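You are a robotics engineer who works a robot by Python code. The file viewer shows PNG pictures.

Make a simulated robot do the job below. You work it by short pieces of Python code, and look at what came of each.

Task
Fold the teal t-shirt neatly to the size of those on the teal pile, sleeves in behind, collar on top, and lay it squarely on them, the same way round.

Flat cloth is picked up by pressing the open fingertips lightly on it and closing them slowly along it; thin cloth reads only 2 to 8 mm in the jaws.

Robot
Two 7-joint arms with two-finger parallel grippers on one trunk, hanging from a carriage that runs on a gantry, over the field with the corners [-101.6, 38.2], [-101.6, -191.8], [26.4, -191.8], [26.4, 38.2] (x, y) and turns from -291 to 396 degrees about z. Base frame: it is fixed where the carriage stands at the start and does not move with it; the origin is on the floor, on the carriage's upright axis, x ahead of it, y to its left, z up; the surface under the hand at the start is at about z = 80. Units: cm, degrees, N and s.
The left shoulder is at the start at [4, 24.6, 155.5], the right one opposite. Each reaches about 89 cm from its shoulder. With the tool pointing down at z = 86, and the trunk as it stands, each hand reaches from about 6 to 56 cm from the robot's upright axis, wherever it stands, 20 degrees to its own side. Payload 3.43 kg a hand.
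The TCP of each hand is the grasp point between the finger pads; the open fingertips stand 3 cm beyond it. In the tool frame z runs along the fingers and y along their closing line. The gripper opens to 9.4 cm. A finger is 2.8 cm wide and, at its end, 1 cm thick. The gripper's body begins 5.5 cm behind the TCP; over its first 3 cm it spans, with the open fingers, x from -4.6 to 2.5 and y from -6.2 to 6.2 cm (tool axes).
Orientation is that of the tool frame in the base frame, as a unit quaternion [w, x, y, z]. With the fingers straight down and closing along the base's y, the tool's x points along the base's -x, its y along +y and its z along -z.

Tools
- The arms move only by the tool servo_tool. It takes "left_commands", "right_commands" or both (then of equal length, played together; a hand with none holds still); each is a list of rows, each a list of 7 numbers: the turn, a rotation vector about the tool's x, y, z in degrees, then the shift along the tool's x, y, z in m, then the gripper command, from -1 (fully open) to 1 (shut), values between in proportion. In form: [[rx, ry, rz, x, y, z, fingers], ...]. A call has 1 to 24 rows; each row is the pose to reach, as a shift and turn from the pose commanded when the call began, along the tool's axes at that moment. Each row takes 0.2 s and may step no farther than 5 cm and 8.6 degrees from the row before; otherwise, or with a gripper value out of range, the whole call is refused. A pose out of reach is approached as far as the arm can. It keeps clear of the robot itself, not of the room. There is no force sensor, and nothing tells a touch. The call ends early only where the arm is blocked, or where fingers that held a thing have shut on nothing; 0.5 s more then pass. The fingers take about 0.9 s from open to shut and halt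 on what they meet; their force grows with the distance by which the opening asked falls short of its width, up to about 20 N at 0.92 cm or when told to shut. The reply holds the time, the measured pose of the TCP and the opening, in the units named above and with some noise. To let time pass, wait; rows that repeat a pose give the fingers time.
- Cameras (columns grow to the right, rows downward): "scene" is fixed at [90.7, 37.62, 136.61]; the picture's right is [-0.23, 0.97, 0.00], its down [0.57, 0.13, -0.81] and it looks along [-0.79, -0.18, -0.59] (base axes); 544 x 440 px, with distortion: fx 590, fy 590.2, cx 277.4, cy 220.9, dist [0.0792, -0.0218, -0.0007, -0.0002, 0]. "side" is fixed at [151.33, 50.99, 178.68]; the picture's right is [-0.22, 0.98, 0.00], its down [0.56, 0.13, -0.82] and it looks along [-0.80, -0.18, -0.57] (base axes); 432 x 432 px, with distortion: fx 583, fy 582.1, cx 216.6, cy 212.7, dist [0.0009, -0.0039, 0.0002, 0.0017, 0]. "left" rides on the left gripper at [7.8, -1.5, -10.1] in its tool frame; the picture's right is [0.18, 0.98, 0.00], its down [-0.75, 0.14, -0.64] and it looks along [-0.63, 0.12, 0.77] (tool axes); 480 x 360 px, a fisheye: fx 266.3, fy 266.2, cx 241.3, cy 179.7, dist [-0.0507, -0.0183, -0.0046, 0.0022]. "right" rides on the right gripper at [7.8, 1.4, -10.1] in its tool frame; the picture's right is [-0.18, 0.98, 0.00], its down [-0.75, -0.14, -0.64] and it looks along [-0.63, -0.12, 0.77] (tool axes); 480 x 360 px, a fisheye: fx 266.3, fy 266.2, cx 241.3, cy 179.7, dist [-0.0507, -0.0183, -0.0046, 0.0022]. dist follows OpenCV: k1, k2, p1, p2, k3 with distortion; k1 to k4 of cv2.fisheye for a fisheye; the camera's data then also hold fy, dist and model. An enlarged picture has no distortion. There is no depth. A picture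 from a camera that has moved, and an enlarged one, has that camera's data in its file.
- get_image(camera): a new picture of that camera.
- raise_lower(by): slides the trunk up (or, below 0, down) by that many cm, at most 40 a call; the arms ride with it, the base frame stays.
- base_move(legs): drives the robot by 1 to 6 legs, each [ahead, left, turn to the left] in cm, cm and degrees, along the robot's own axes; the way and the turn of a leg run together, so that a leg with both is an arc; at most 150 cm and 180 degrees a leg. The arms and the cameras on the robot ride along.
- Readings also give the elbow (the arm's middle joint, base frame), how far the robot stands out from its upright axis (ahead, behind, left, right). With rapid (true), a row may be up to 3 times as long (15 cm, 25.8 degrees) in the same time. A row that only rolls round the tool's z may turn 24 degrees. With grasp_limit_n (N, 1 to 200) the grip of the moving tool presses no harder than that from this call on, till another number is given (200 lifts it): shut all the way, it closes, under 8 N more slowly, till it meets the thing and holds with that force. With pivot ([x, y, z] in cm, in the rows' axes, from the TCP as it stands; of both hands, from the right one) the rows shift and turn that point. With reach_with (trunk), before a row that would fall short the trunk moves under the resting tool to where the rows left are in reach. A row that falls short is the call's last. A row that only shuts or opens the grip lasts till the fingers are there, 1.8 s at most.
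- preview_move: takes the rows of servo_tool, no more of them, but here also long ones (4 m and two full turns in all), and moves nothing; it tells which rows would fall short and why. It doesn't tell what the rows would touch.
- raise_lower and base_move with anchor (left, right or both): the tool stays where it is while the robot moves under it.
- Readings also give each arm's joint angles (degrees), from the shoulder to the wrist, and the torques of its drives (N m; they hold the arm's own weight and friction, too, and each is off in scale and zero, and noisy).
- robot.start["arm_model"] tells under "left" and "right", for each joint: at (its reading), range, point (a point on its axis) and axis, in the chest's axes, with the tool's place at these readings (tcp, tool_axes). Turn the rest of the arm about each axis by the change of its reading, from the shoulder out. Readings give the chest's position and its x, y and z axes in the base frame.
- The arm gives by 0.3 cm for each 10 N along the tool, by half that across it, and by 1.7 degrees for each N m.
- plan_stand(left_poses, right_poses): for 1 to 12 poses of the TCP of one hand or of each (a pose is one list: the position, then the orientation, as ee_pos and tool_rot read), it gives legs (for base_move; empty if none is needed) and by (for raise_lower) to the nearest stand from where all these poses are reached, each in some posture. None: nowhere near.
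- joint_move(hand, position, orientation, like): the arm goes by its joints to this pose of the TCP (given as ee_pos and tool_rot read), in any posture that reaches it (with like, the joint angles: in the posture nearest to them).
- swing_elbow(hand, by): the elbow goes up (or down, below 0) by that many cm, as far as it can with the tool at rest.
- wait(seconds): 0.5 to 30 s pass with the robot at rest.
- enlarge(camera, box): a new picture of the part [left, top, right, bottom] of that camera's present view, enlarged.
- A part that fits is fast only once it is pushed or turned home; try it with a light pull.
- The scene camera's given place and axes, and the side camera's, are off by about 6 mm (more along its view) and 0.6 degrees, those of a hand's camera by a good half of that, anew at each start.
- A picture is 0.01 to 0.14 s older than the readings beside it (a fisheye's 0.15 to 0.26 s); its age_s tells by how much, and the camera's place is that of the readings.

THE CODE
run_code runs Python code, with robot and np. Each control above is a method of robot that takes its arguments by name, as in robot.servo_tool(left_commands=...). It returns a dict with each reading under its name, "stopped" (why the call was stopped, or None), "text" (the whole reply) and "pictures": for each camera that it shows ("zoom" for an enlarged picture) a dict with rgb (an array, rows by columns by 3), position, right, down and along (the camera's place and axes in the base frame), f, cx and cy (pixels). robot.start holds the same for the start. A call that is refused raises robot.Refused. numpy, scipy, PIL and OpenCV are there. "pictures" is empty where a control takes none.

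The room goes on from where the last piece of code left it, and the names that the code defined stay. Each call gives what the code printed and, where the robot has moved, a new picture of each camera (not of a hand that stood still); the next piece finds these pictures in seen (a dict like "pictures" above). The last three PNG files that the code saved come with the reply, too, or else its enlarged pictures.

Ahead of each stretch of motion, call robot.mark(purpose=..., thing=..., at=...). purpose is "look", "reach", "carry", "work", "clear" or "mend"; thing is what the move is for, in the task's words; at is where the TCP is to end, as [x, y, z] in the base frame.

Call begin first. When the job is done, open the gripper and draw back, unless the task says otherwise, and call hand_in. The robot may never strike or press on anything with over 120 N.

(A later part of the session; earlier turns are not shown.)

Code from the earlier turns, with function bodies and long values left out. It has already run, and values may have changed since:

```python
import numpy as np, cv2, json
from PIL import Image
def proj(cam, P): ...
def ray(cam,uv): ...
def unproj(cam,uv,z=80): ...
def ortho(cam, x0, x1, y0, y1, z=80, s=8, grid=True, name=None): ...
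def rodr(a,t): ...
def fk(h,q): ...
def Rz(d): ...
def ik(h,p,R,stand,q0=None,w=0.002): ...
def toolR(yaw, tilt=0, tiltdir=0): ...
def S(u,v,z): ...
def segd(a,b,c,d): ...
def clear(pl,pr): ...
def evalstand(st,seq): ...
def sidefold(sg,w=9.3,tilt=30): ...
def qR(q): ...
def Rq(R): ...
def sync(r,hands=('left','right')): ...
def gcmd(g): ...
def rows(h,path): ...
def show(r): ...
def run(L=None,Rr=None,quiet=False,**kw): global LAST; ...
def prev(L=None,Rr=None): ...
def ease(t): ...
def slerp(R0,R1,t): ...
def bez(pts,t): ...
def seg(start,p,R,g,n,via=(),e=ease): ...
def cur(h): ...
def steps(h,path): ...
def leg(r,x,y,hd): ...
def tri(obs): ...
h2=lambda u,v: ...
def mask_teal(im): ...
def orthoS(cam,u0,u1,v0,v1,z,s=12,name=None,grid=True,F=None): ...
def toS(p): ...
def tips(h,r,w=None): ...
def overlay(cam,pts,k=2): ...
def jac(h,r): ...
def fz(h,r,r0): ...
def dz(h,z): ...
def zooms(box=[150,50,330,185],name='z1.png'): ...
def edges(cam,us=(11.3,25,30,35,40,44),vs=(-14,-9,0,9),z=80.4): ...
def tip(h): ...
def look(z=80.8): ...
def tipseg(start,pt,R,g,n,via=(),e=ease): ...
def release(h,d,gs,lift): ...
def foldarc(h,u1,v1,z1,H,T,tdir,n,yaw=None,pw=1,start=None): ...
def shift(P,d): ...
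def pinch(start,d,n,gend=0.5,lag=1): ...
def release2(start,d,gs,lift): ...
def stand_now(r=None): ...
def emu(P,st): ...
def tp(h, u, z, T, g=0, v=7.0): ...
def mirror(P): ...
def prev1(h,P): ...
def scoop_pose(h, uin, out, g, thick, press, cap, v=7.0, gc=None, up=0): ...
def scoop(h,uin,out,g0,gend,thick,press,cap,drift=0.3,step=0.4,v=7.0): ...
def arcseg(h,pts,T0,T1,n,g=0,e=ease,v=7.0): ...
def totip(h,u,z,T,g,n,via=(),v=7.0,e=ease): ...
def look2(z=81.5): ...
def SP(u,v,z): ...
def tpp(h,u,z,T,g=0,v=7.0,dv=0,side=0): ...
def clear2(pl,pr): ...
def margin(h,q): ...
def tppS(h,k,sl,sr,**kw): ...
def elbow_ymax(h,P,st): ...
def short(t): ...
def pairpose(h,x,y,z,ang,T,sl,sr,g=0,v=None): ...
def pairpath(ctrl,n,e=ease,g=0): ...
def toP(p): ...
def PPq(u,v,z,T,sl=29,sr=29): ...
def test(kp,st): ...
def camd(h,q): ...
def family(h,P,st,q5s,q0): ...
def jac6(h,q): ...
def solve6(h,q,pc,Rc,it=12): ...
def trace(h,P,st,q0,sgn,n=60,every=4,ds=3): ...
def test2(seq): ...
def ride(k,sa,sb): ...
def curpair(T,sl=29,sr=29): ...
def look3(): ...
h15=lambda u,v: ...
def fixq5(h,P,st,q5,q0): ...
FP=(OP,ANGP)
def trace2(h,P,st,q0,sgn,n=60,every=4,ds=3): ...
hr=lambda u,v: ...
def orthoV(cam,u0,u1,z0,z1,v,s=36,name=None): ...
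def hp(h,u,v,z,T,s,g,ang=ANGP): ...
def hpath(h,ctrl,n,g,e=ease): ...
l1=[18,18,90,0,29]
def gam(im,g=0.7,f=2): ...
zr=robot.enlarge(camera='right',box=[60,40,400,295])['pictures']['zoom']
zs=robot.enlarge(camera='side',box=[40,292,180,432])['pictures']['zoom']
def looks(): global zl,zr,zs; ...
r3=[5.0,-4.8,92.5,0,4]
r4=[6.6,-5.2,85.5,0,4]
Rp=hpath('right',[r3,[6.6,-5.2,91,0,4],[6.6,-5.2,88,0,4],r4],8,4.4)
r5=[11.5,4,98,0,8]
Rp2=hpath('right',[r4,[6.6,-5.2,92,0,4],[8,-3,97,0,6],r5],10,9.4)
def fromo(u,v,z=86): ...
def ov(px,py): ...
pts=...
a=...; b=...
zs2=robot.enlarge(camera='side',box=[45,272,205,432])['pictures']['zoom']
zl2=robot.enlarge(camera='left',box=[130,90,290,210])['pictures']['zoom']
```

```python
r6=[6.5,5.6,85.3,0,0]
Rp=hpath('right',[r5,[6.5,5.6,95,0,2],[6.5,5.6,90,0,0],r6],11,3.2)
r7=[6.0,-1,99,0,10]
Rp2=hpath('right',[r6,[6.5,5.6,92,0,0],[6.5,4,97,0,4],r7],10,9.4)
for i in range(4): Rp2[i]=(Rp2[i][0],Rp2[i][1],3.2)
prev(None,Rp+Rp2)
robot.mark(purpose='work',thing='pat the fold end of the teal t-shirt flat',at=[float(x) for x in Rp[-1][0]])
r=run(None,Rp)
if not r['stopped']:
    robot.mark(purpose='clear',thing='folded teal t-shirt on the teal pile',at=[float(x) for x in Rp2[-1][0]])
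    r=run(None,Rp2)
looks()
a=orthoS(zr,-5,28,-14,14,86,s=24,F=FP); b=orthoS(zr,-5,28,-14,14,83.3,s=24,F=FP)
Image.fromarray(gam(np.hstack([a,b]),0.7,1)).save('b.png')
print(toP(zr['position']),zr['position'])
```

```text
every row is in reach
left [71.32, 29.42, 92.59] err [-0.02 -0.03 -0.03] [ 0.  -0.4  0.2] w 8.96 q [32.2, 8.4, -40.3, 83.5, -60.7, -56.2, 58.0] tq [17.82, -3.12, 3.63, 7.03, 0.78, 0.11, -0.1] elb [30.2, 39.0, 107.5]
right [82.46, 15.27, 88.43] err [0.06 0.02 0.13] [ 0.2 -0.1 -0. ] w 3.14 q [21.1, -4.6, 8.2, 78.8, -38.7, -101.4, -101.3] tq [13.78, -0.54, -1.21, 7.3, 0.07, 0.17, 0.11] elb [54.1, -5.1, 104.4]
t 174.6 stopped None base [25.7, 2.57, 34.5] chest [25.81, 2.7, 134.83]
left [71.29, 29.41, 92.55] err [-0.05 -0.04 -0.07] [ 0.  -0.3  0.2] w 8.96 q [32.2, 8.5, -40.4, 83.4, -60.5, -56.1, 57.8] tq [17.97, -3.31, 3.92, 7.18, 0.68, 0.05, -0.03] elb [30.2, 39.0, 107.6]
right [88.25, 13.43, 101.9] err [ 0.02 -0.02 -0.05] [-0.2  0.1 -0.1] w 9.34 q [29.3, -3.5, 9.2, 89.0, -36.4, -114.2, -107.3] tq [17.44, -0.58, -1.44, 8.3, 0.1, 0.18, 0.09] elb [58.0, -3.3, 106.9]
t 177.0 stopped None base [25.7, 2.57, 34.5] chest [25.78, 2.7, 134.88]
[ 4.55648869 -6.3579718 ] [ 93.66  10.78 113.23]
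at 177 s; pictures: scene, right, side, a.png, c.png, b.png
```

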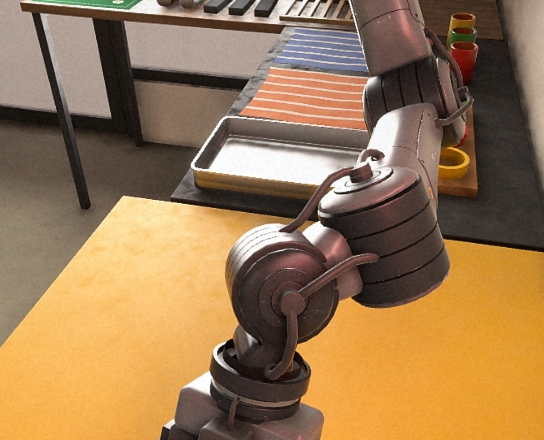

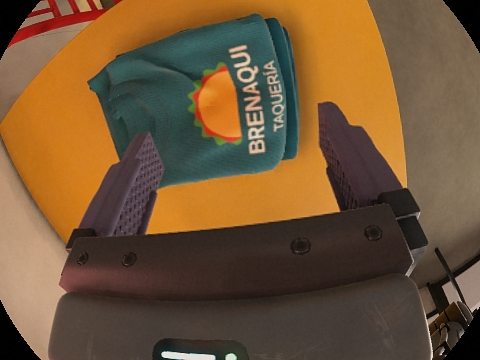

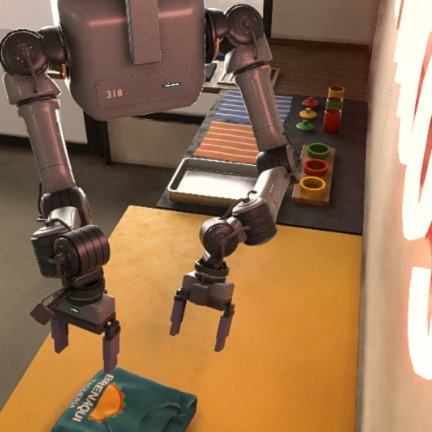

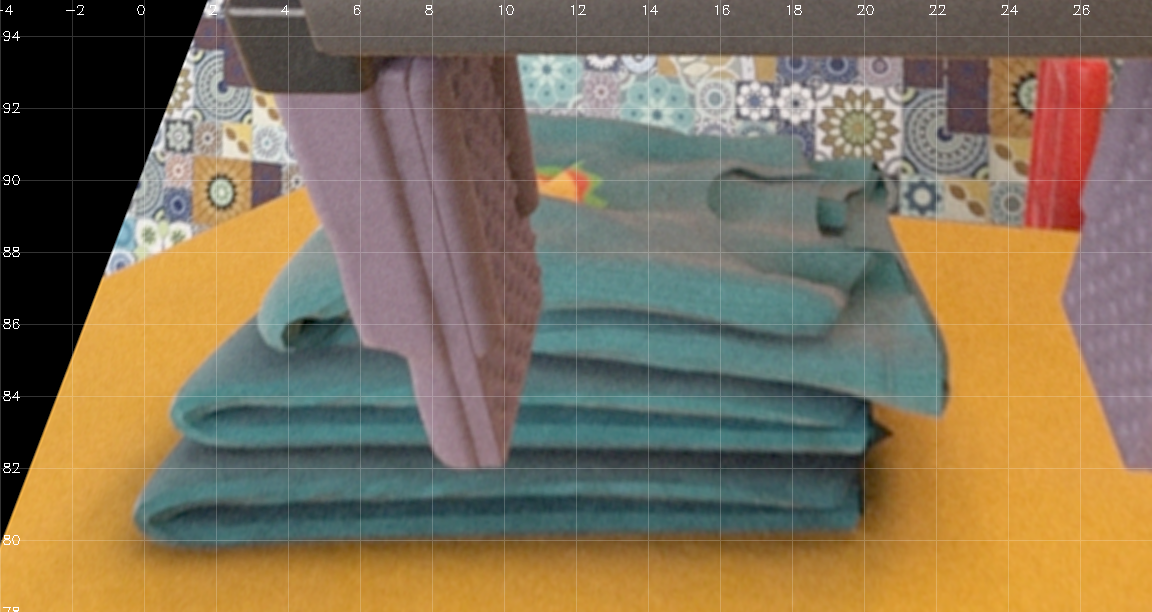

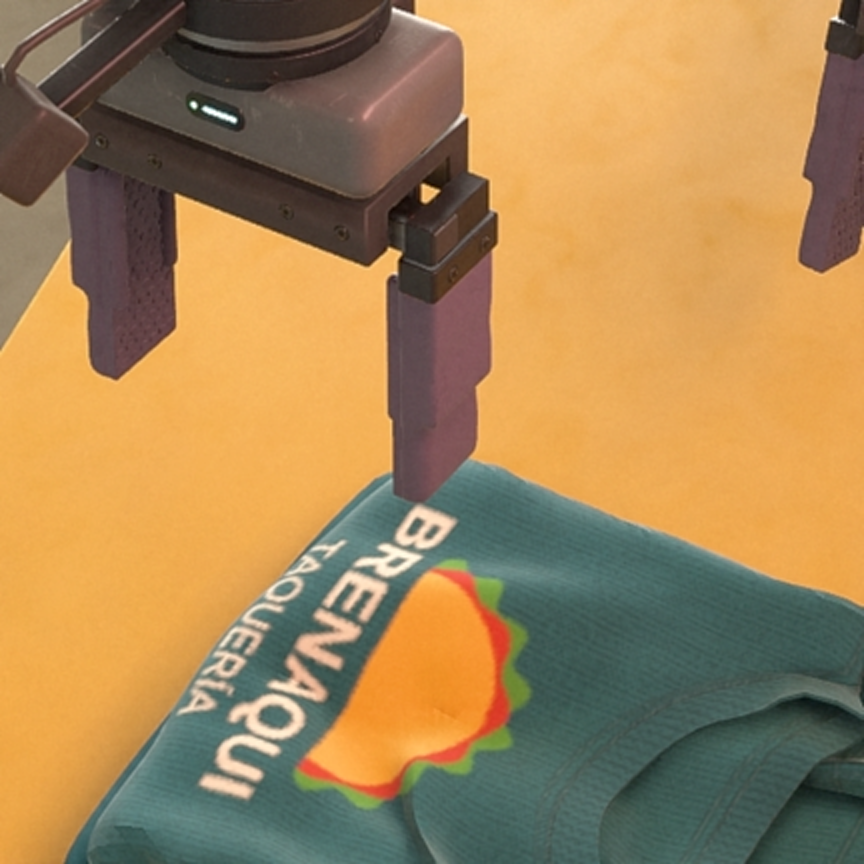

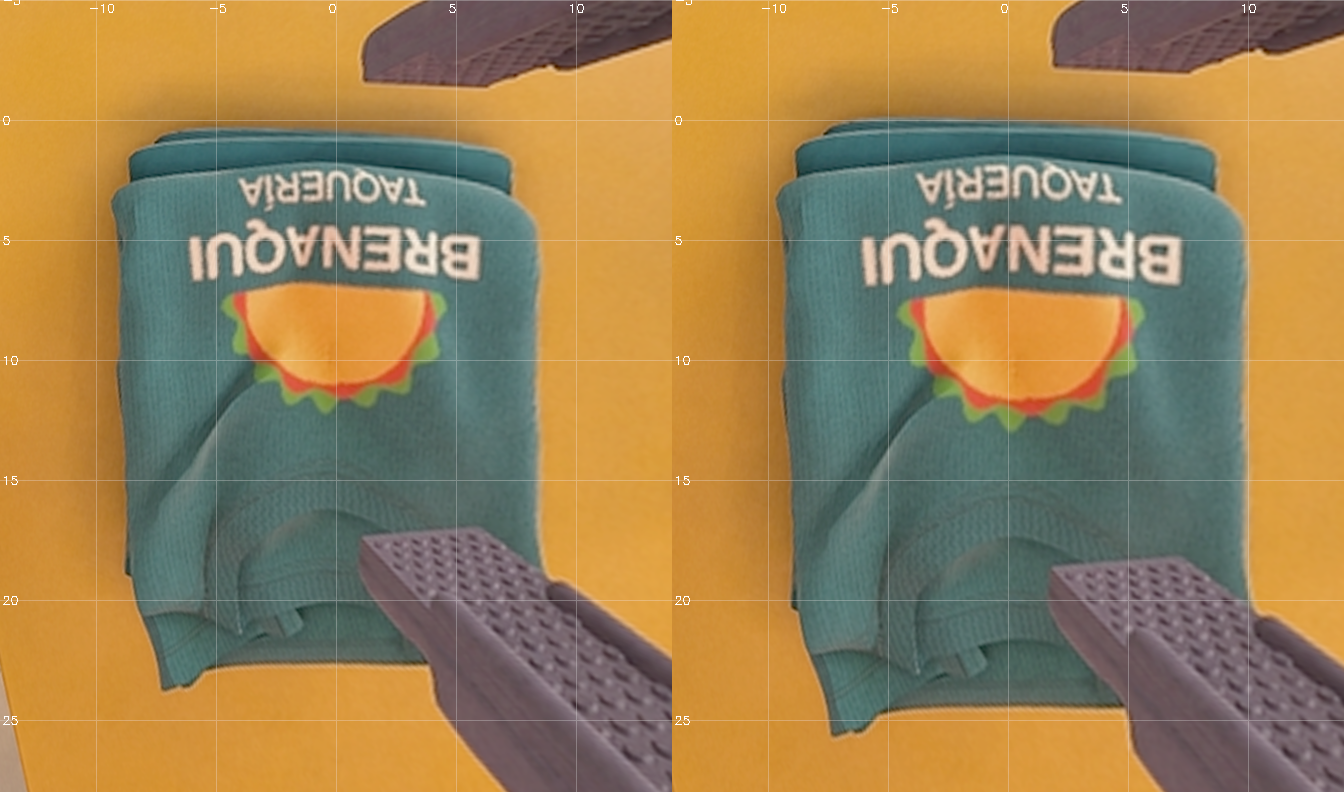

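```python
Lp=hpath('left',[l1,[20,19,97,0,29],[24,22,102,0,29]],10,9.4)
Rp=hpath('right',[r7,[3,5,104,0,14],[-4,13,104,0,18]],10,9.4)
print(steps('left',Lp),steps('right',Rp))
t=robot.preview_move(left_commands=rows('left',Lp),right_commands=rows('right',Rp))['text']; print(t)
if 'every row is in reach' in t:
    robot.mark(purpose='clear',thing='folded teal t-shirt on the teal pile',at=[float(x) for x in Rp[-1][0]])
    r=run(Lp,Rp)
    zs=robot.enlarge(camera='side',box=[45,272,205,432])['pictures']['zoom']
    Image.fromarray(gam(zs['rgb'],0.85)).save('c.png')
    zl=robot.enlarge(camera='left',box=[70,20,330,215])['pictures']['zoom']
    Image.fromarray(gam(zl['rgb'],0.8)).save('a.png')
```

```text
(np.float64(1.74), np.float64(0.0)) (np.float64(2.3), np.float64(0.99))
right hand would fall short: row 3, 4, 5, 6, 7, 8, 9, 10 (row 3: joint 6 at its end (1 is at the shoulder); short by 1.6 cm and 1.0 degrees; another posture of the arm reaches the last pose; with reach_with the robot looks for a place from which the rows are in reach)
at 177 s; pictures: scene, side
```

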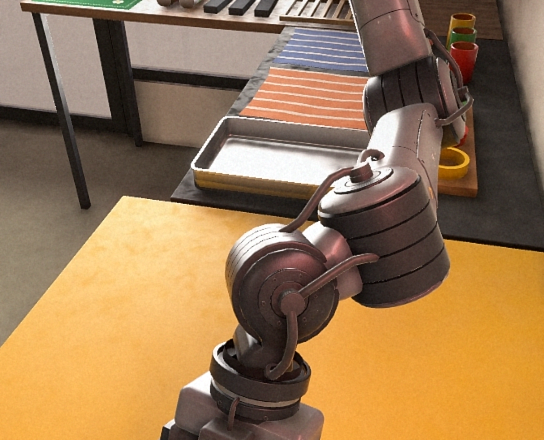

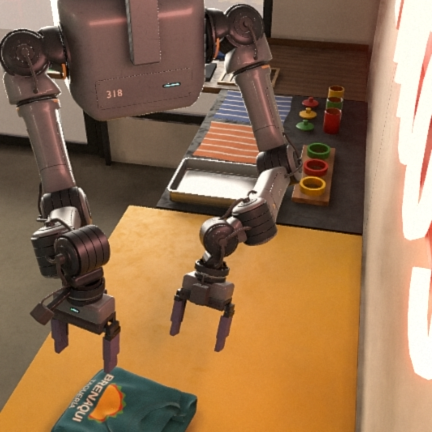

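```python
Rp=hpath('right',[r7,[3,3,102,-9,24],[-4,12,102,-18,38]],10,9.4)
print(steps('left',Lp),steps('right',Rp))
t=robot.preview_move(left_commands=rows('left',Lp),right_commands=rows('right',Rp))['text']; print(t)
if 'every row is in reach' in t:
    robot.mark(purpose='clear',thing='folded teal t-shirt on the teal pile',at=[float(x) for x in Rp[-1][0]])
    r=run(Lp,Rp)
    zs=robot.enlarge(camera='side',box=[45,272,205,432])['pictures']['zoom']
    Image.fromarray(gam(zs['rgb'],0.85)).save('c.png')
    zl=robot.enlarge(camera='left',box=[70,20,330,215])['pictures']['zoom']
    Image.fromarray(gam(zl['rgb'],0.8)).save('a.png')
```

```text
(np.float64(1.74), np.float64(0.0)) (np.float64(2.39), np.float64(4.13))
every row is in reach
left [68.69, 36.13, 104.55] err [-0.03 -0.04 -0.07] [ 0.  -0.3  0.2] w 9.38 q [52.4, 21.8, -48.1, 94.6, -83.4, -38.4, 90.8] tq [19.87, -0.4, 7.1, 4.3, 0.96, -0.23, -0.12] elb [31.6, 49.0, 116.7]
right [71.91, 5.89, 104.27] err [-0.07  0.05  0.02] [-0.2  0.1  0.1] w 9.34 q [-8.0, 17.3, -6.0, 139.9, -51.6, -96.1, -75.9] tq [6.22, 2.01, 2.18, 6.85, 0.87, 0.12, 0.02] elb [47.2, -24.3, 102.2]
t 179.6 stopped None base [25.7, 2.57, 34.5] chest [25.79, 2.71, 134.74]
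at 180 s; pictures: scene, right, left, side, c.png, a.png
```

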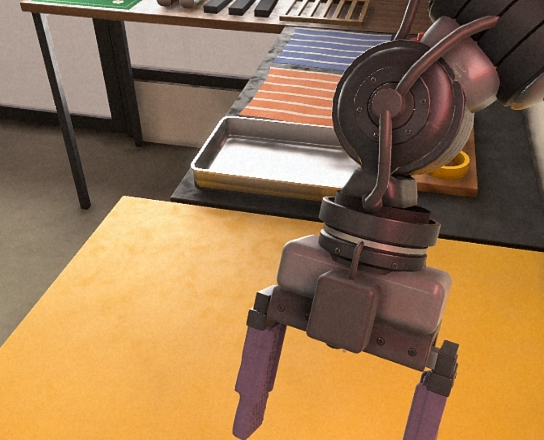

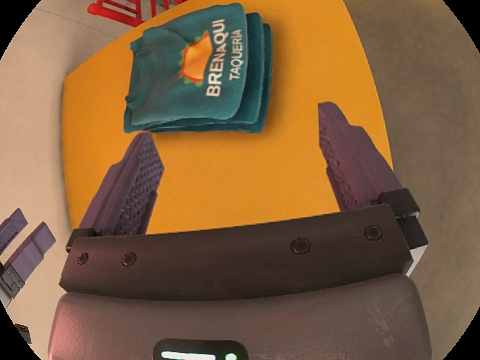

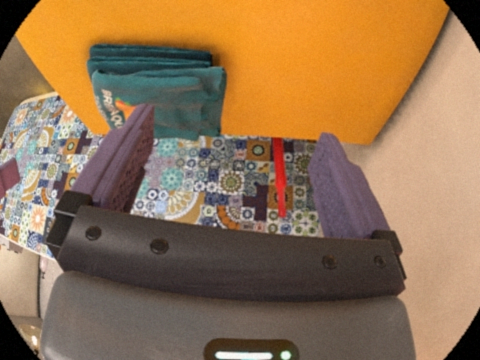

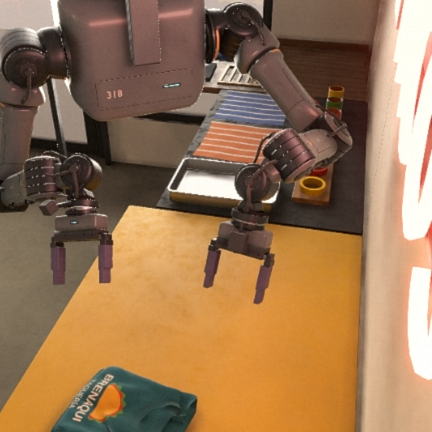

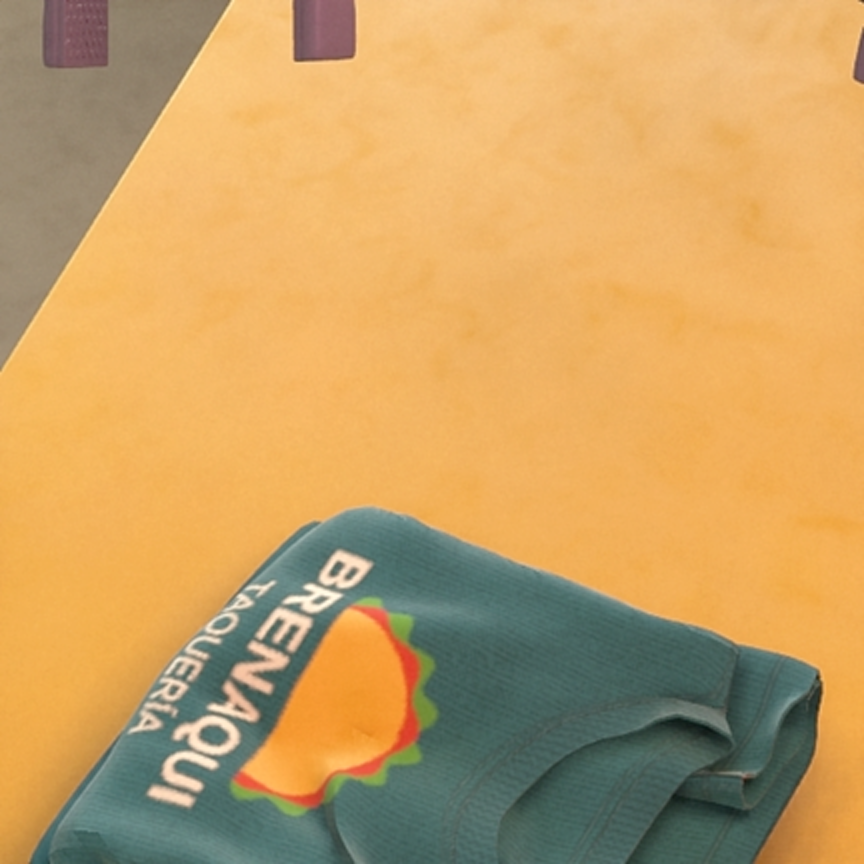

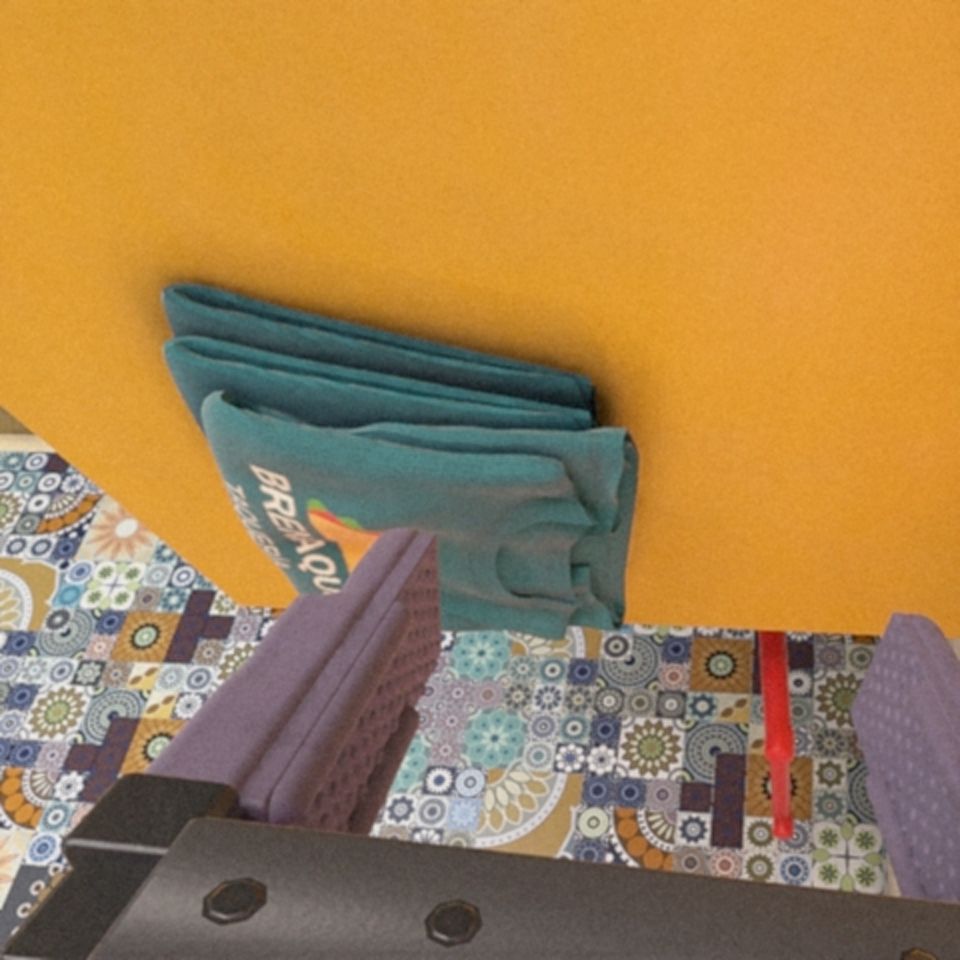

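```python
zr=robot.enlarge(camera='right',box=[100,0,300,150])['pictures']['zoom']
Image.fromarray(gam(zr['rgb'],0.8)).save('a.png')
s=robot.get_image(camera='side')['pictures']['side']; c=robot.get_image(camera='scene')['pictures']['scene']
st=robot.start['pictures']
Image.fromarray(cv2.resize(np.hstack([st['side']['rgb'],s['rgb']]),None,fx=1.6,fy=1.6,interpolation=cv2.INTER_CUBIC)).save('b.png')
Image.fromarray(np.hstack([st['scene']['rgb'],c['rgb']])).save('c.png')
```

```text
at 180 s; pictures: a.png, b.png, c.png
```

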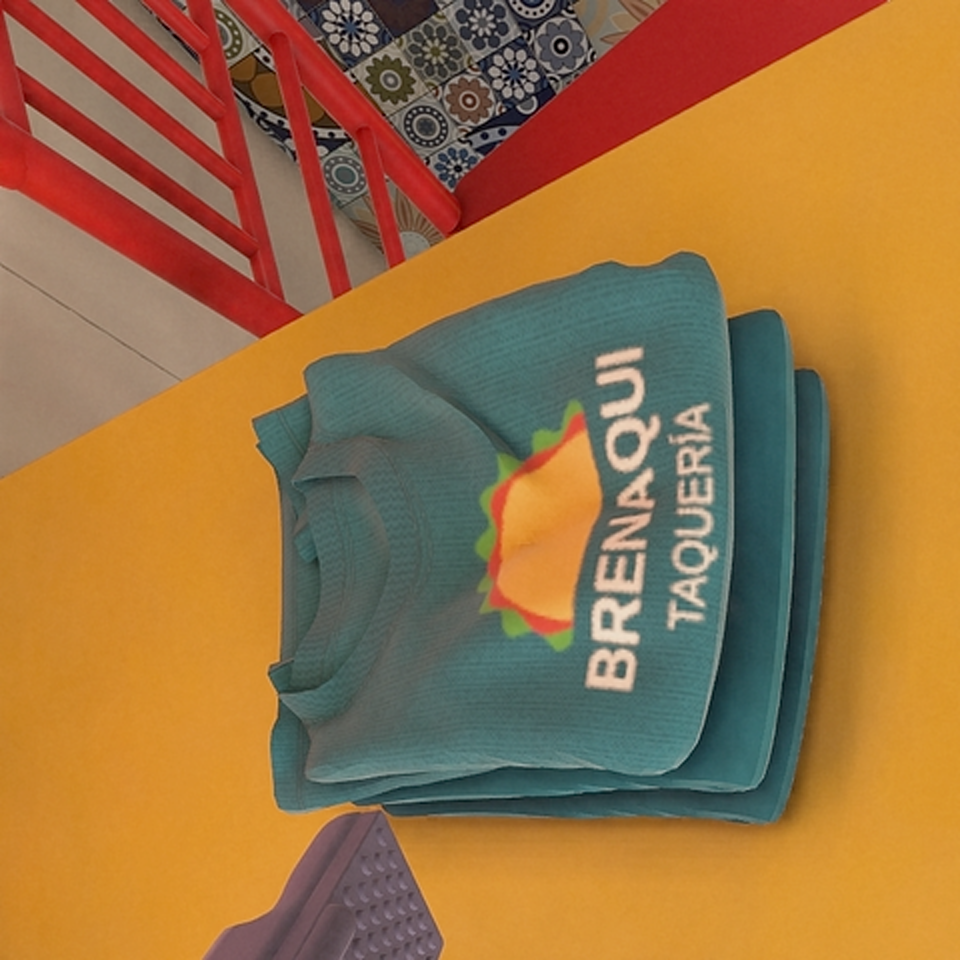

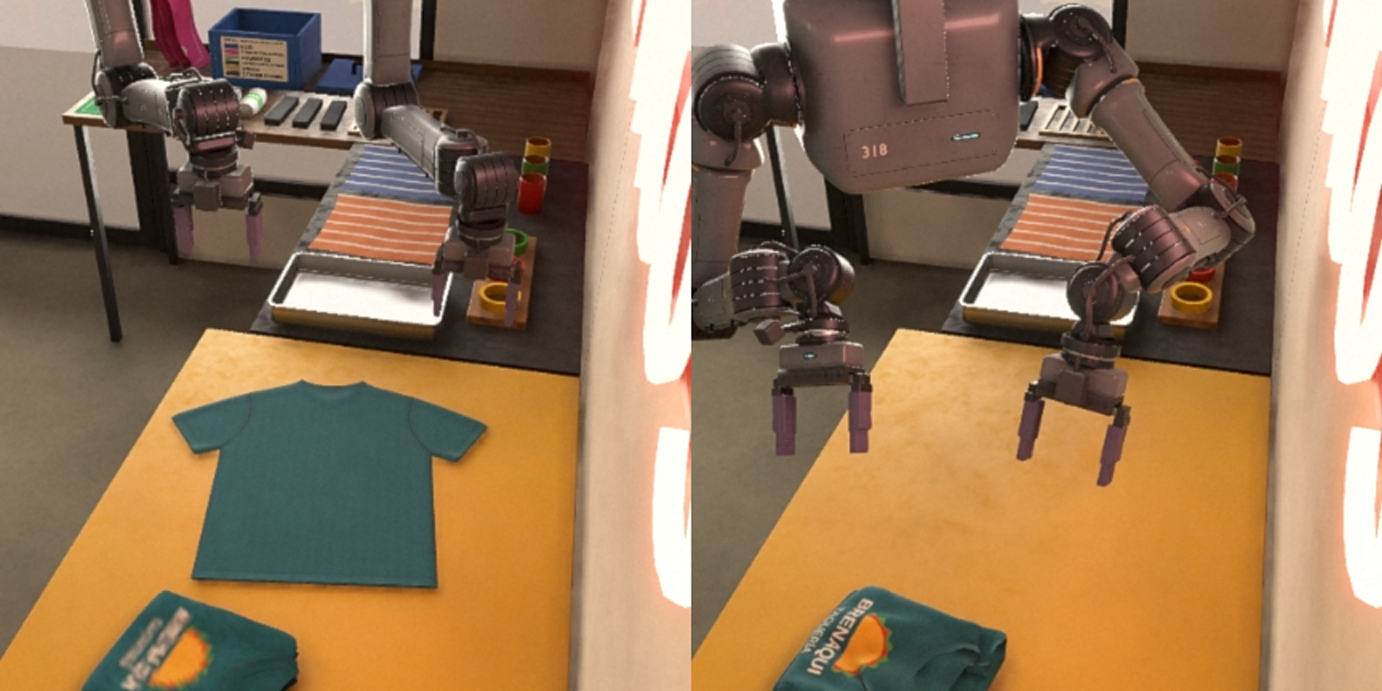

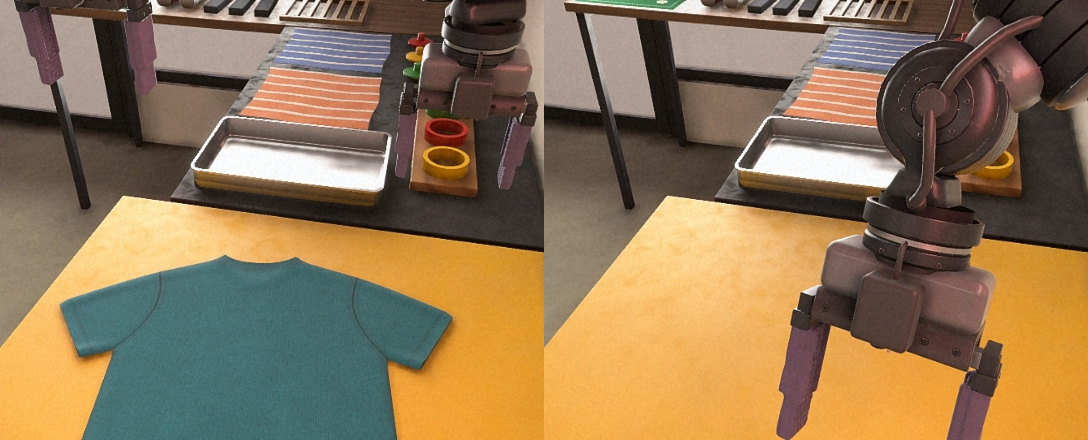

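Request:
hand_in()

```text
Handed in.
```

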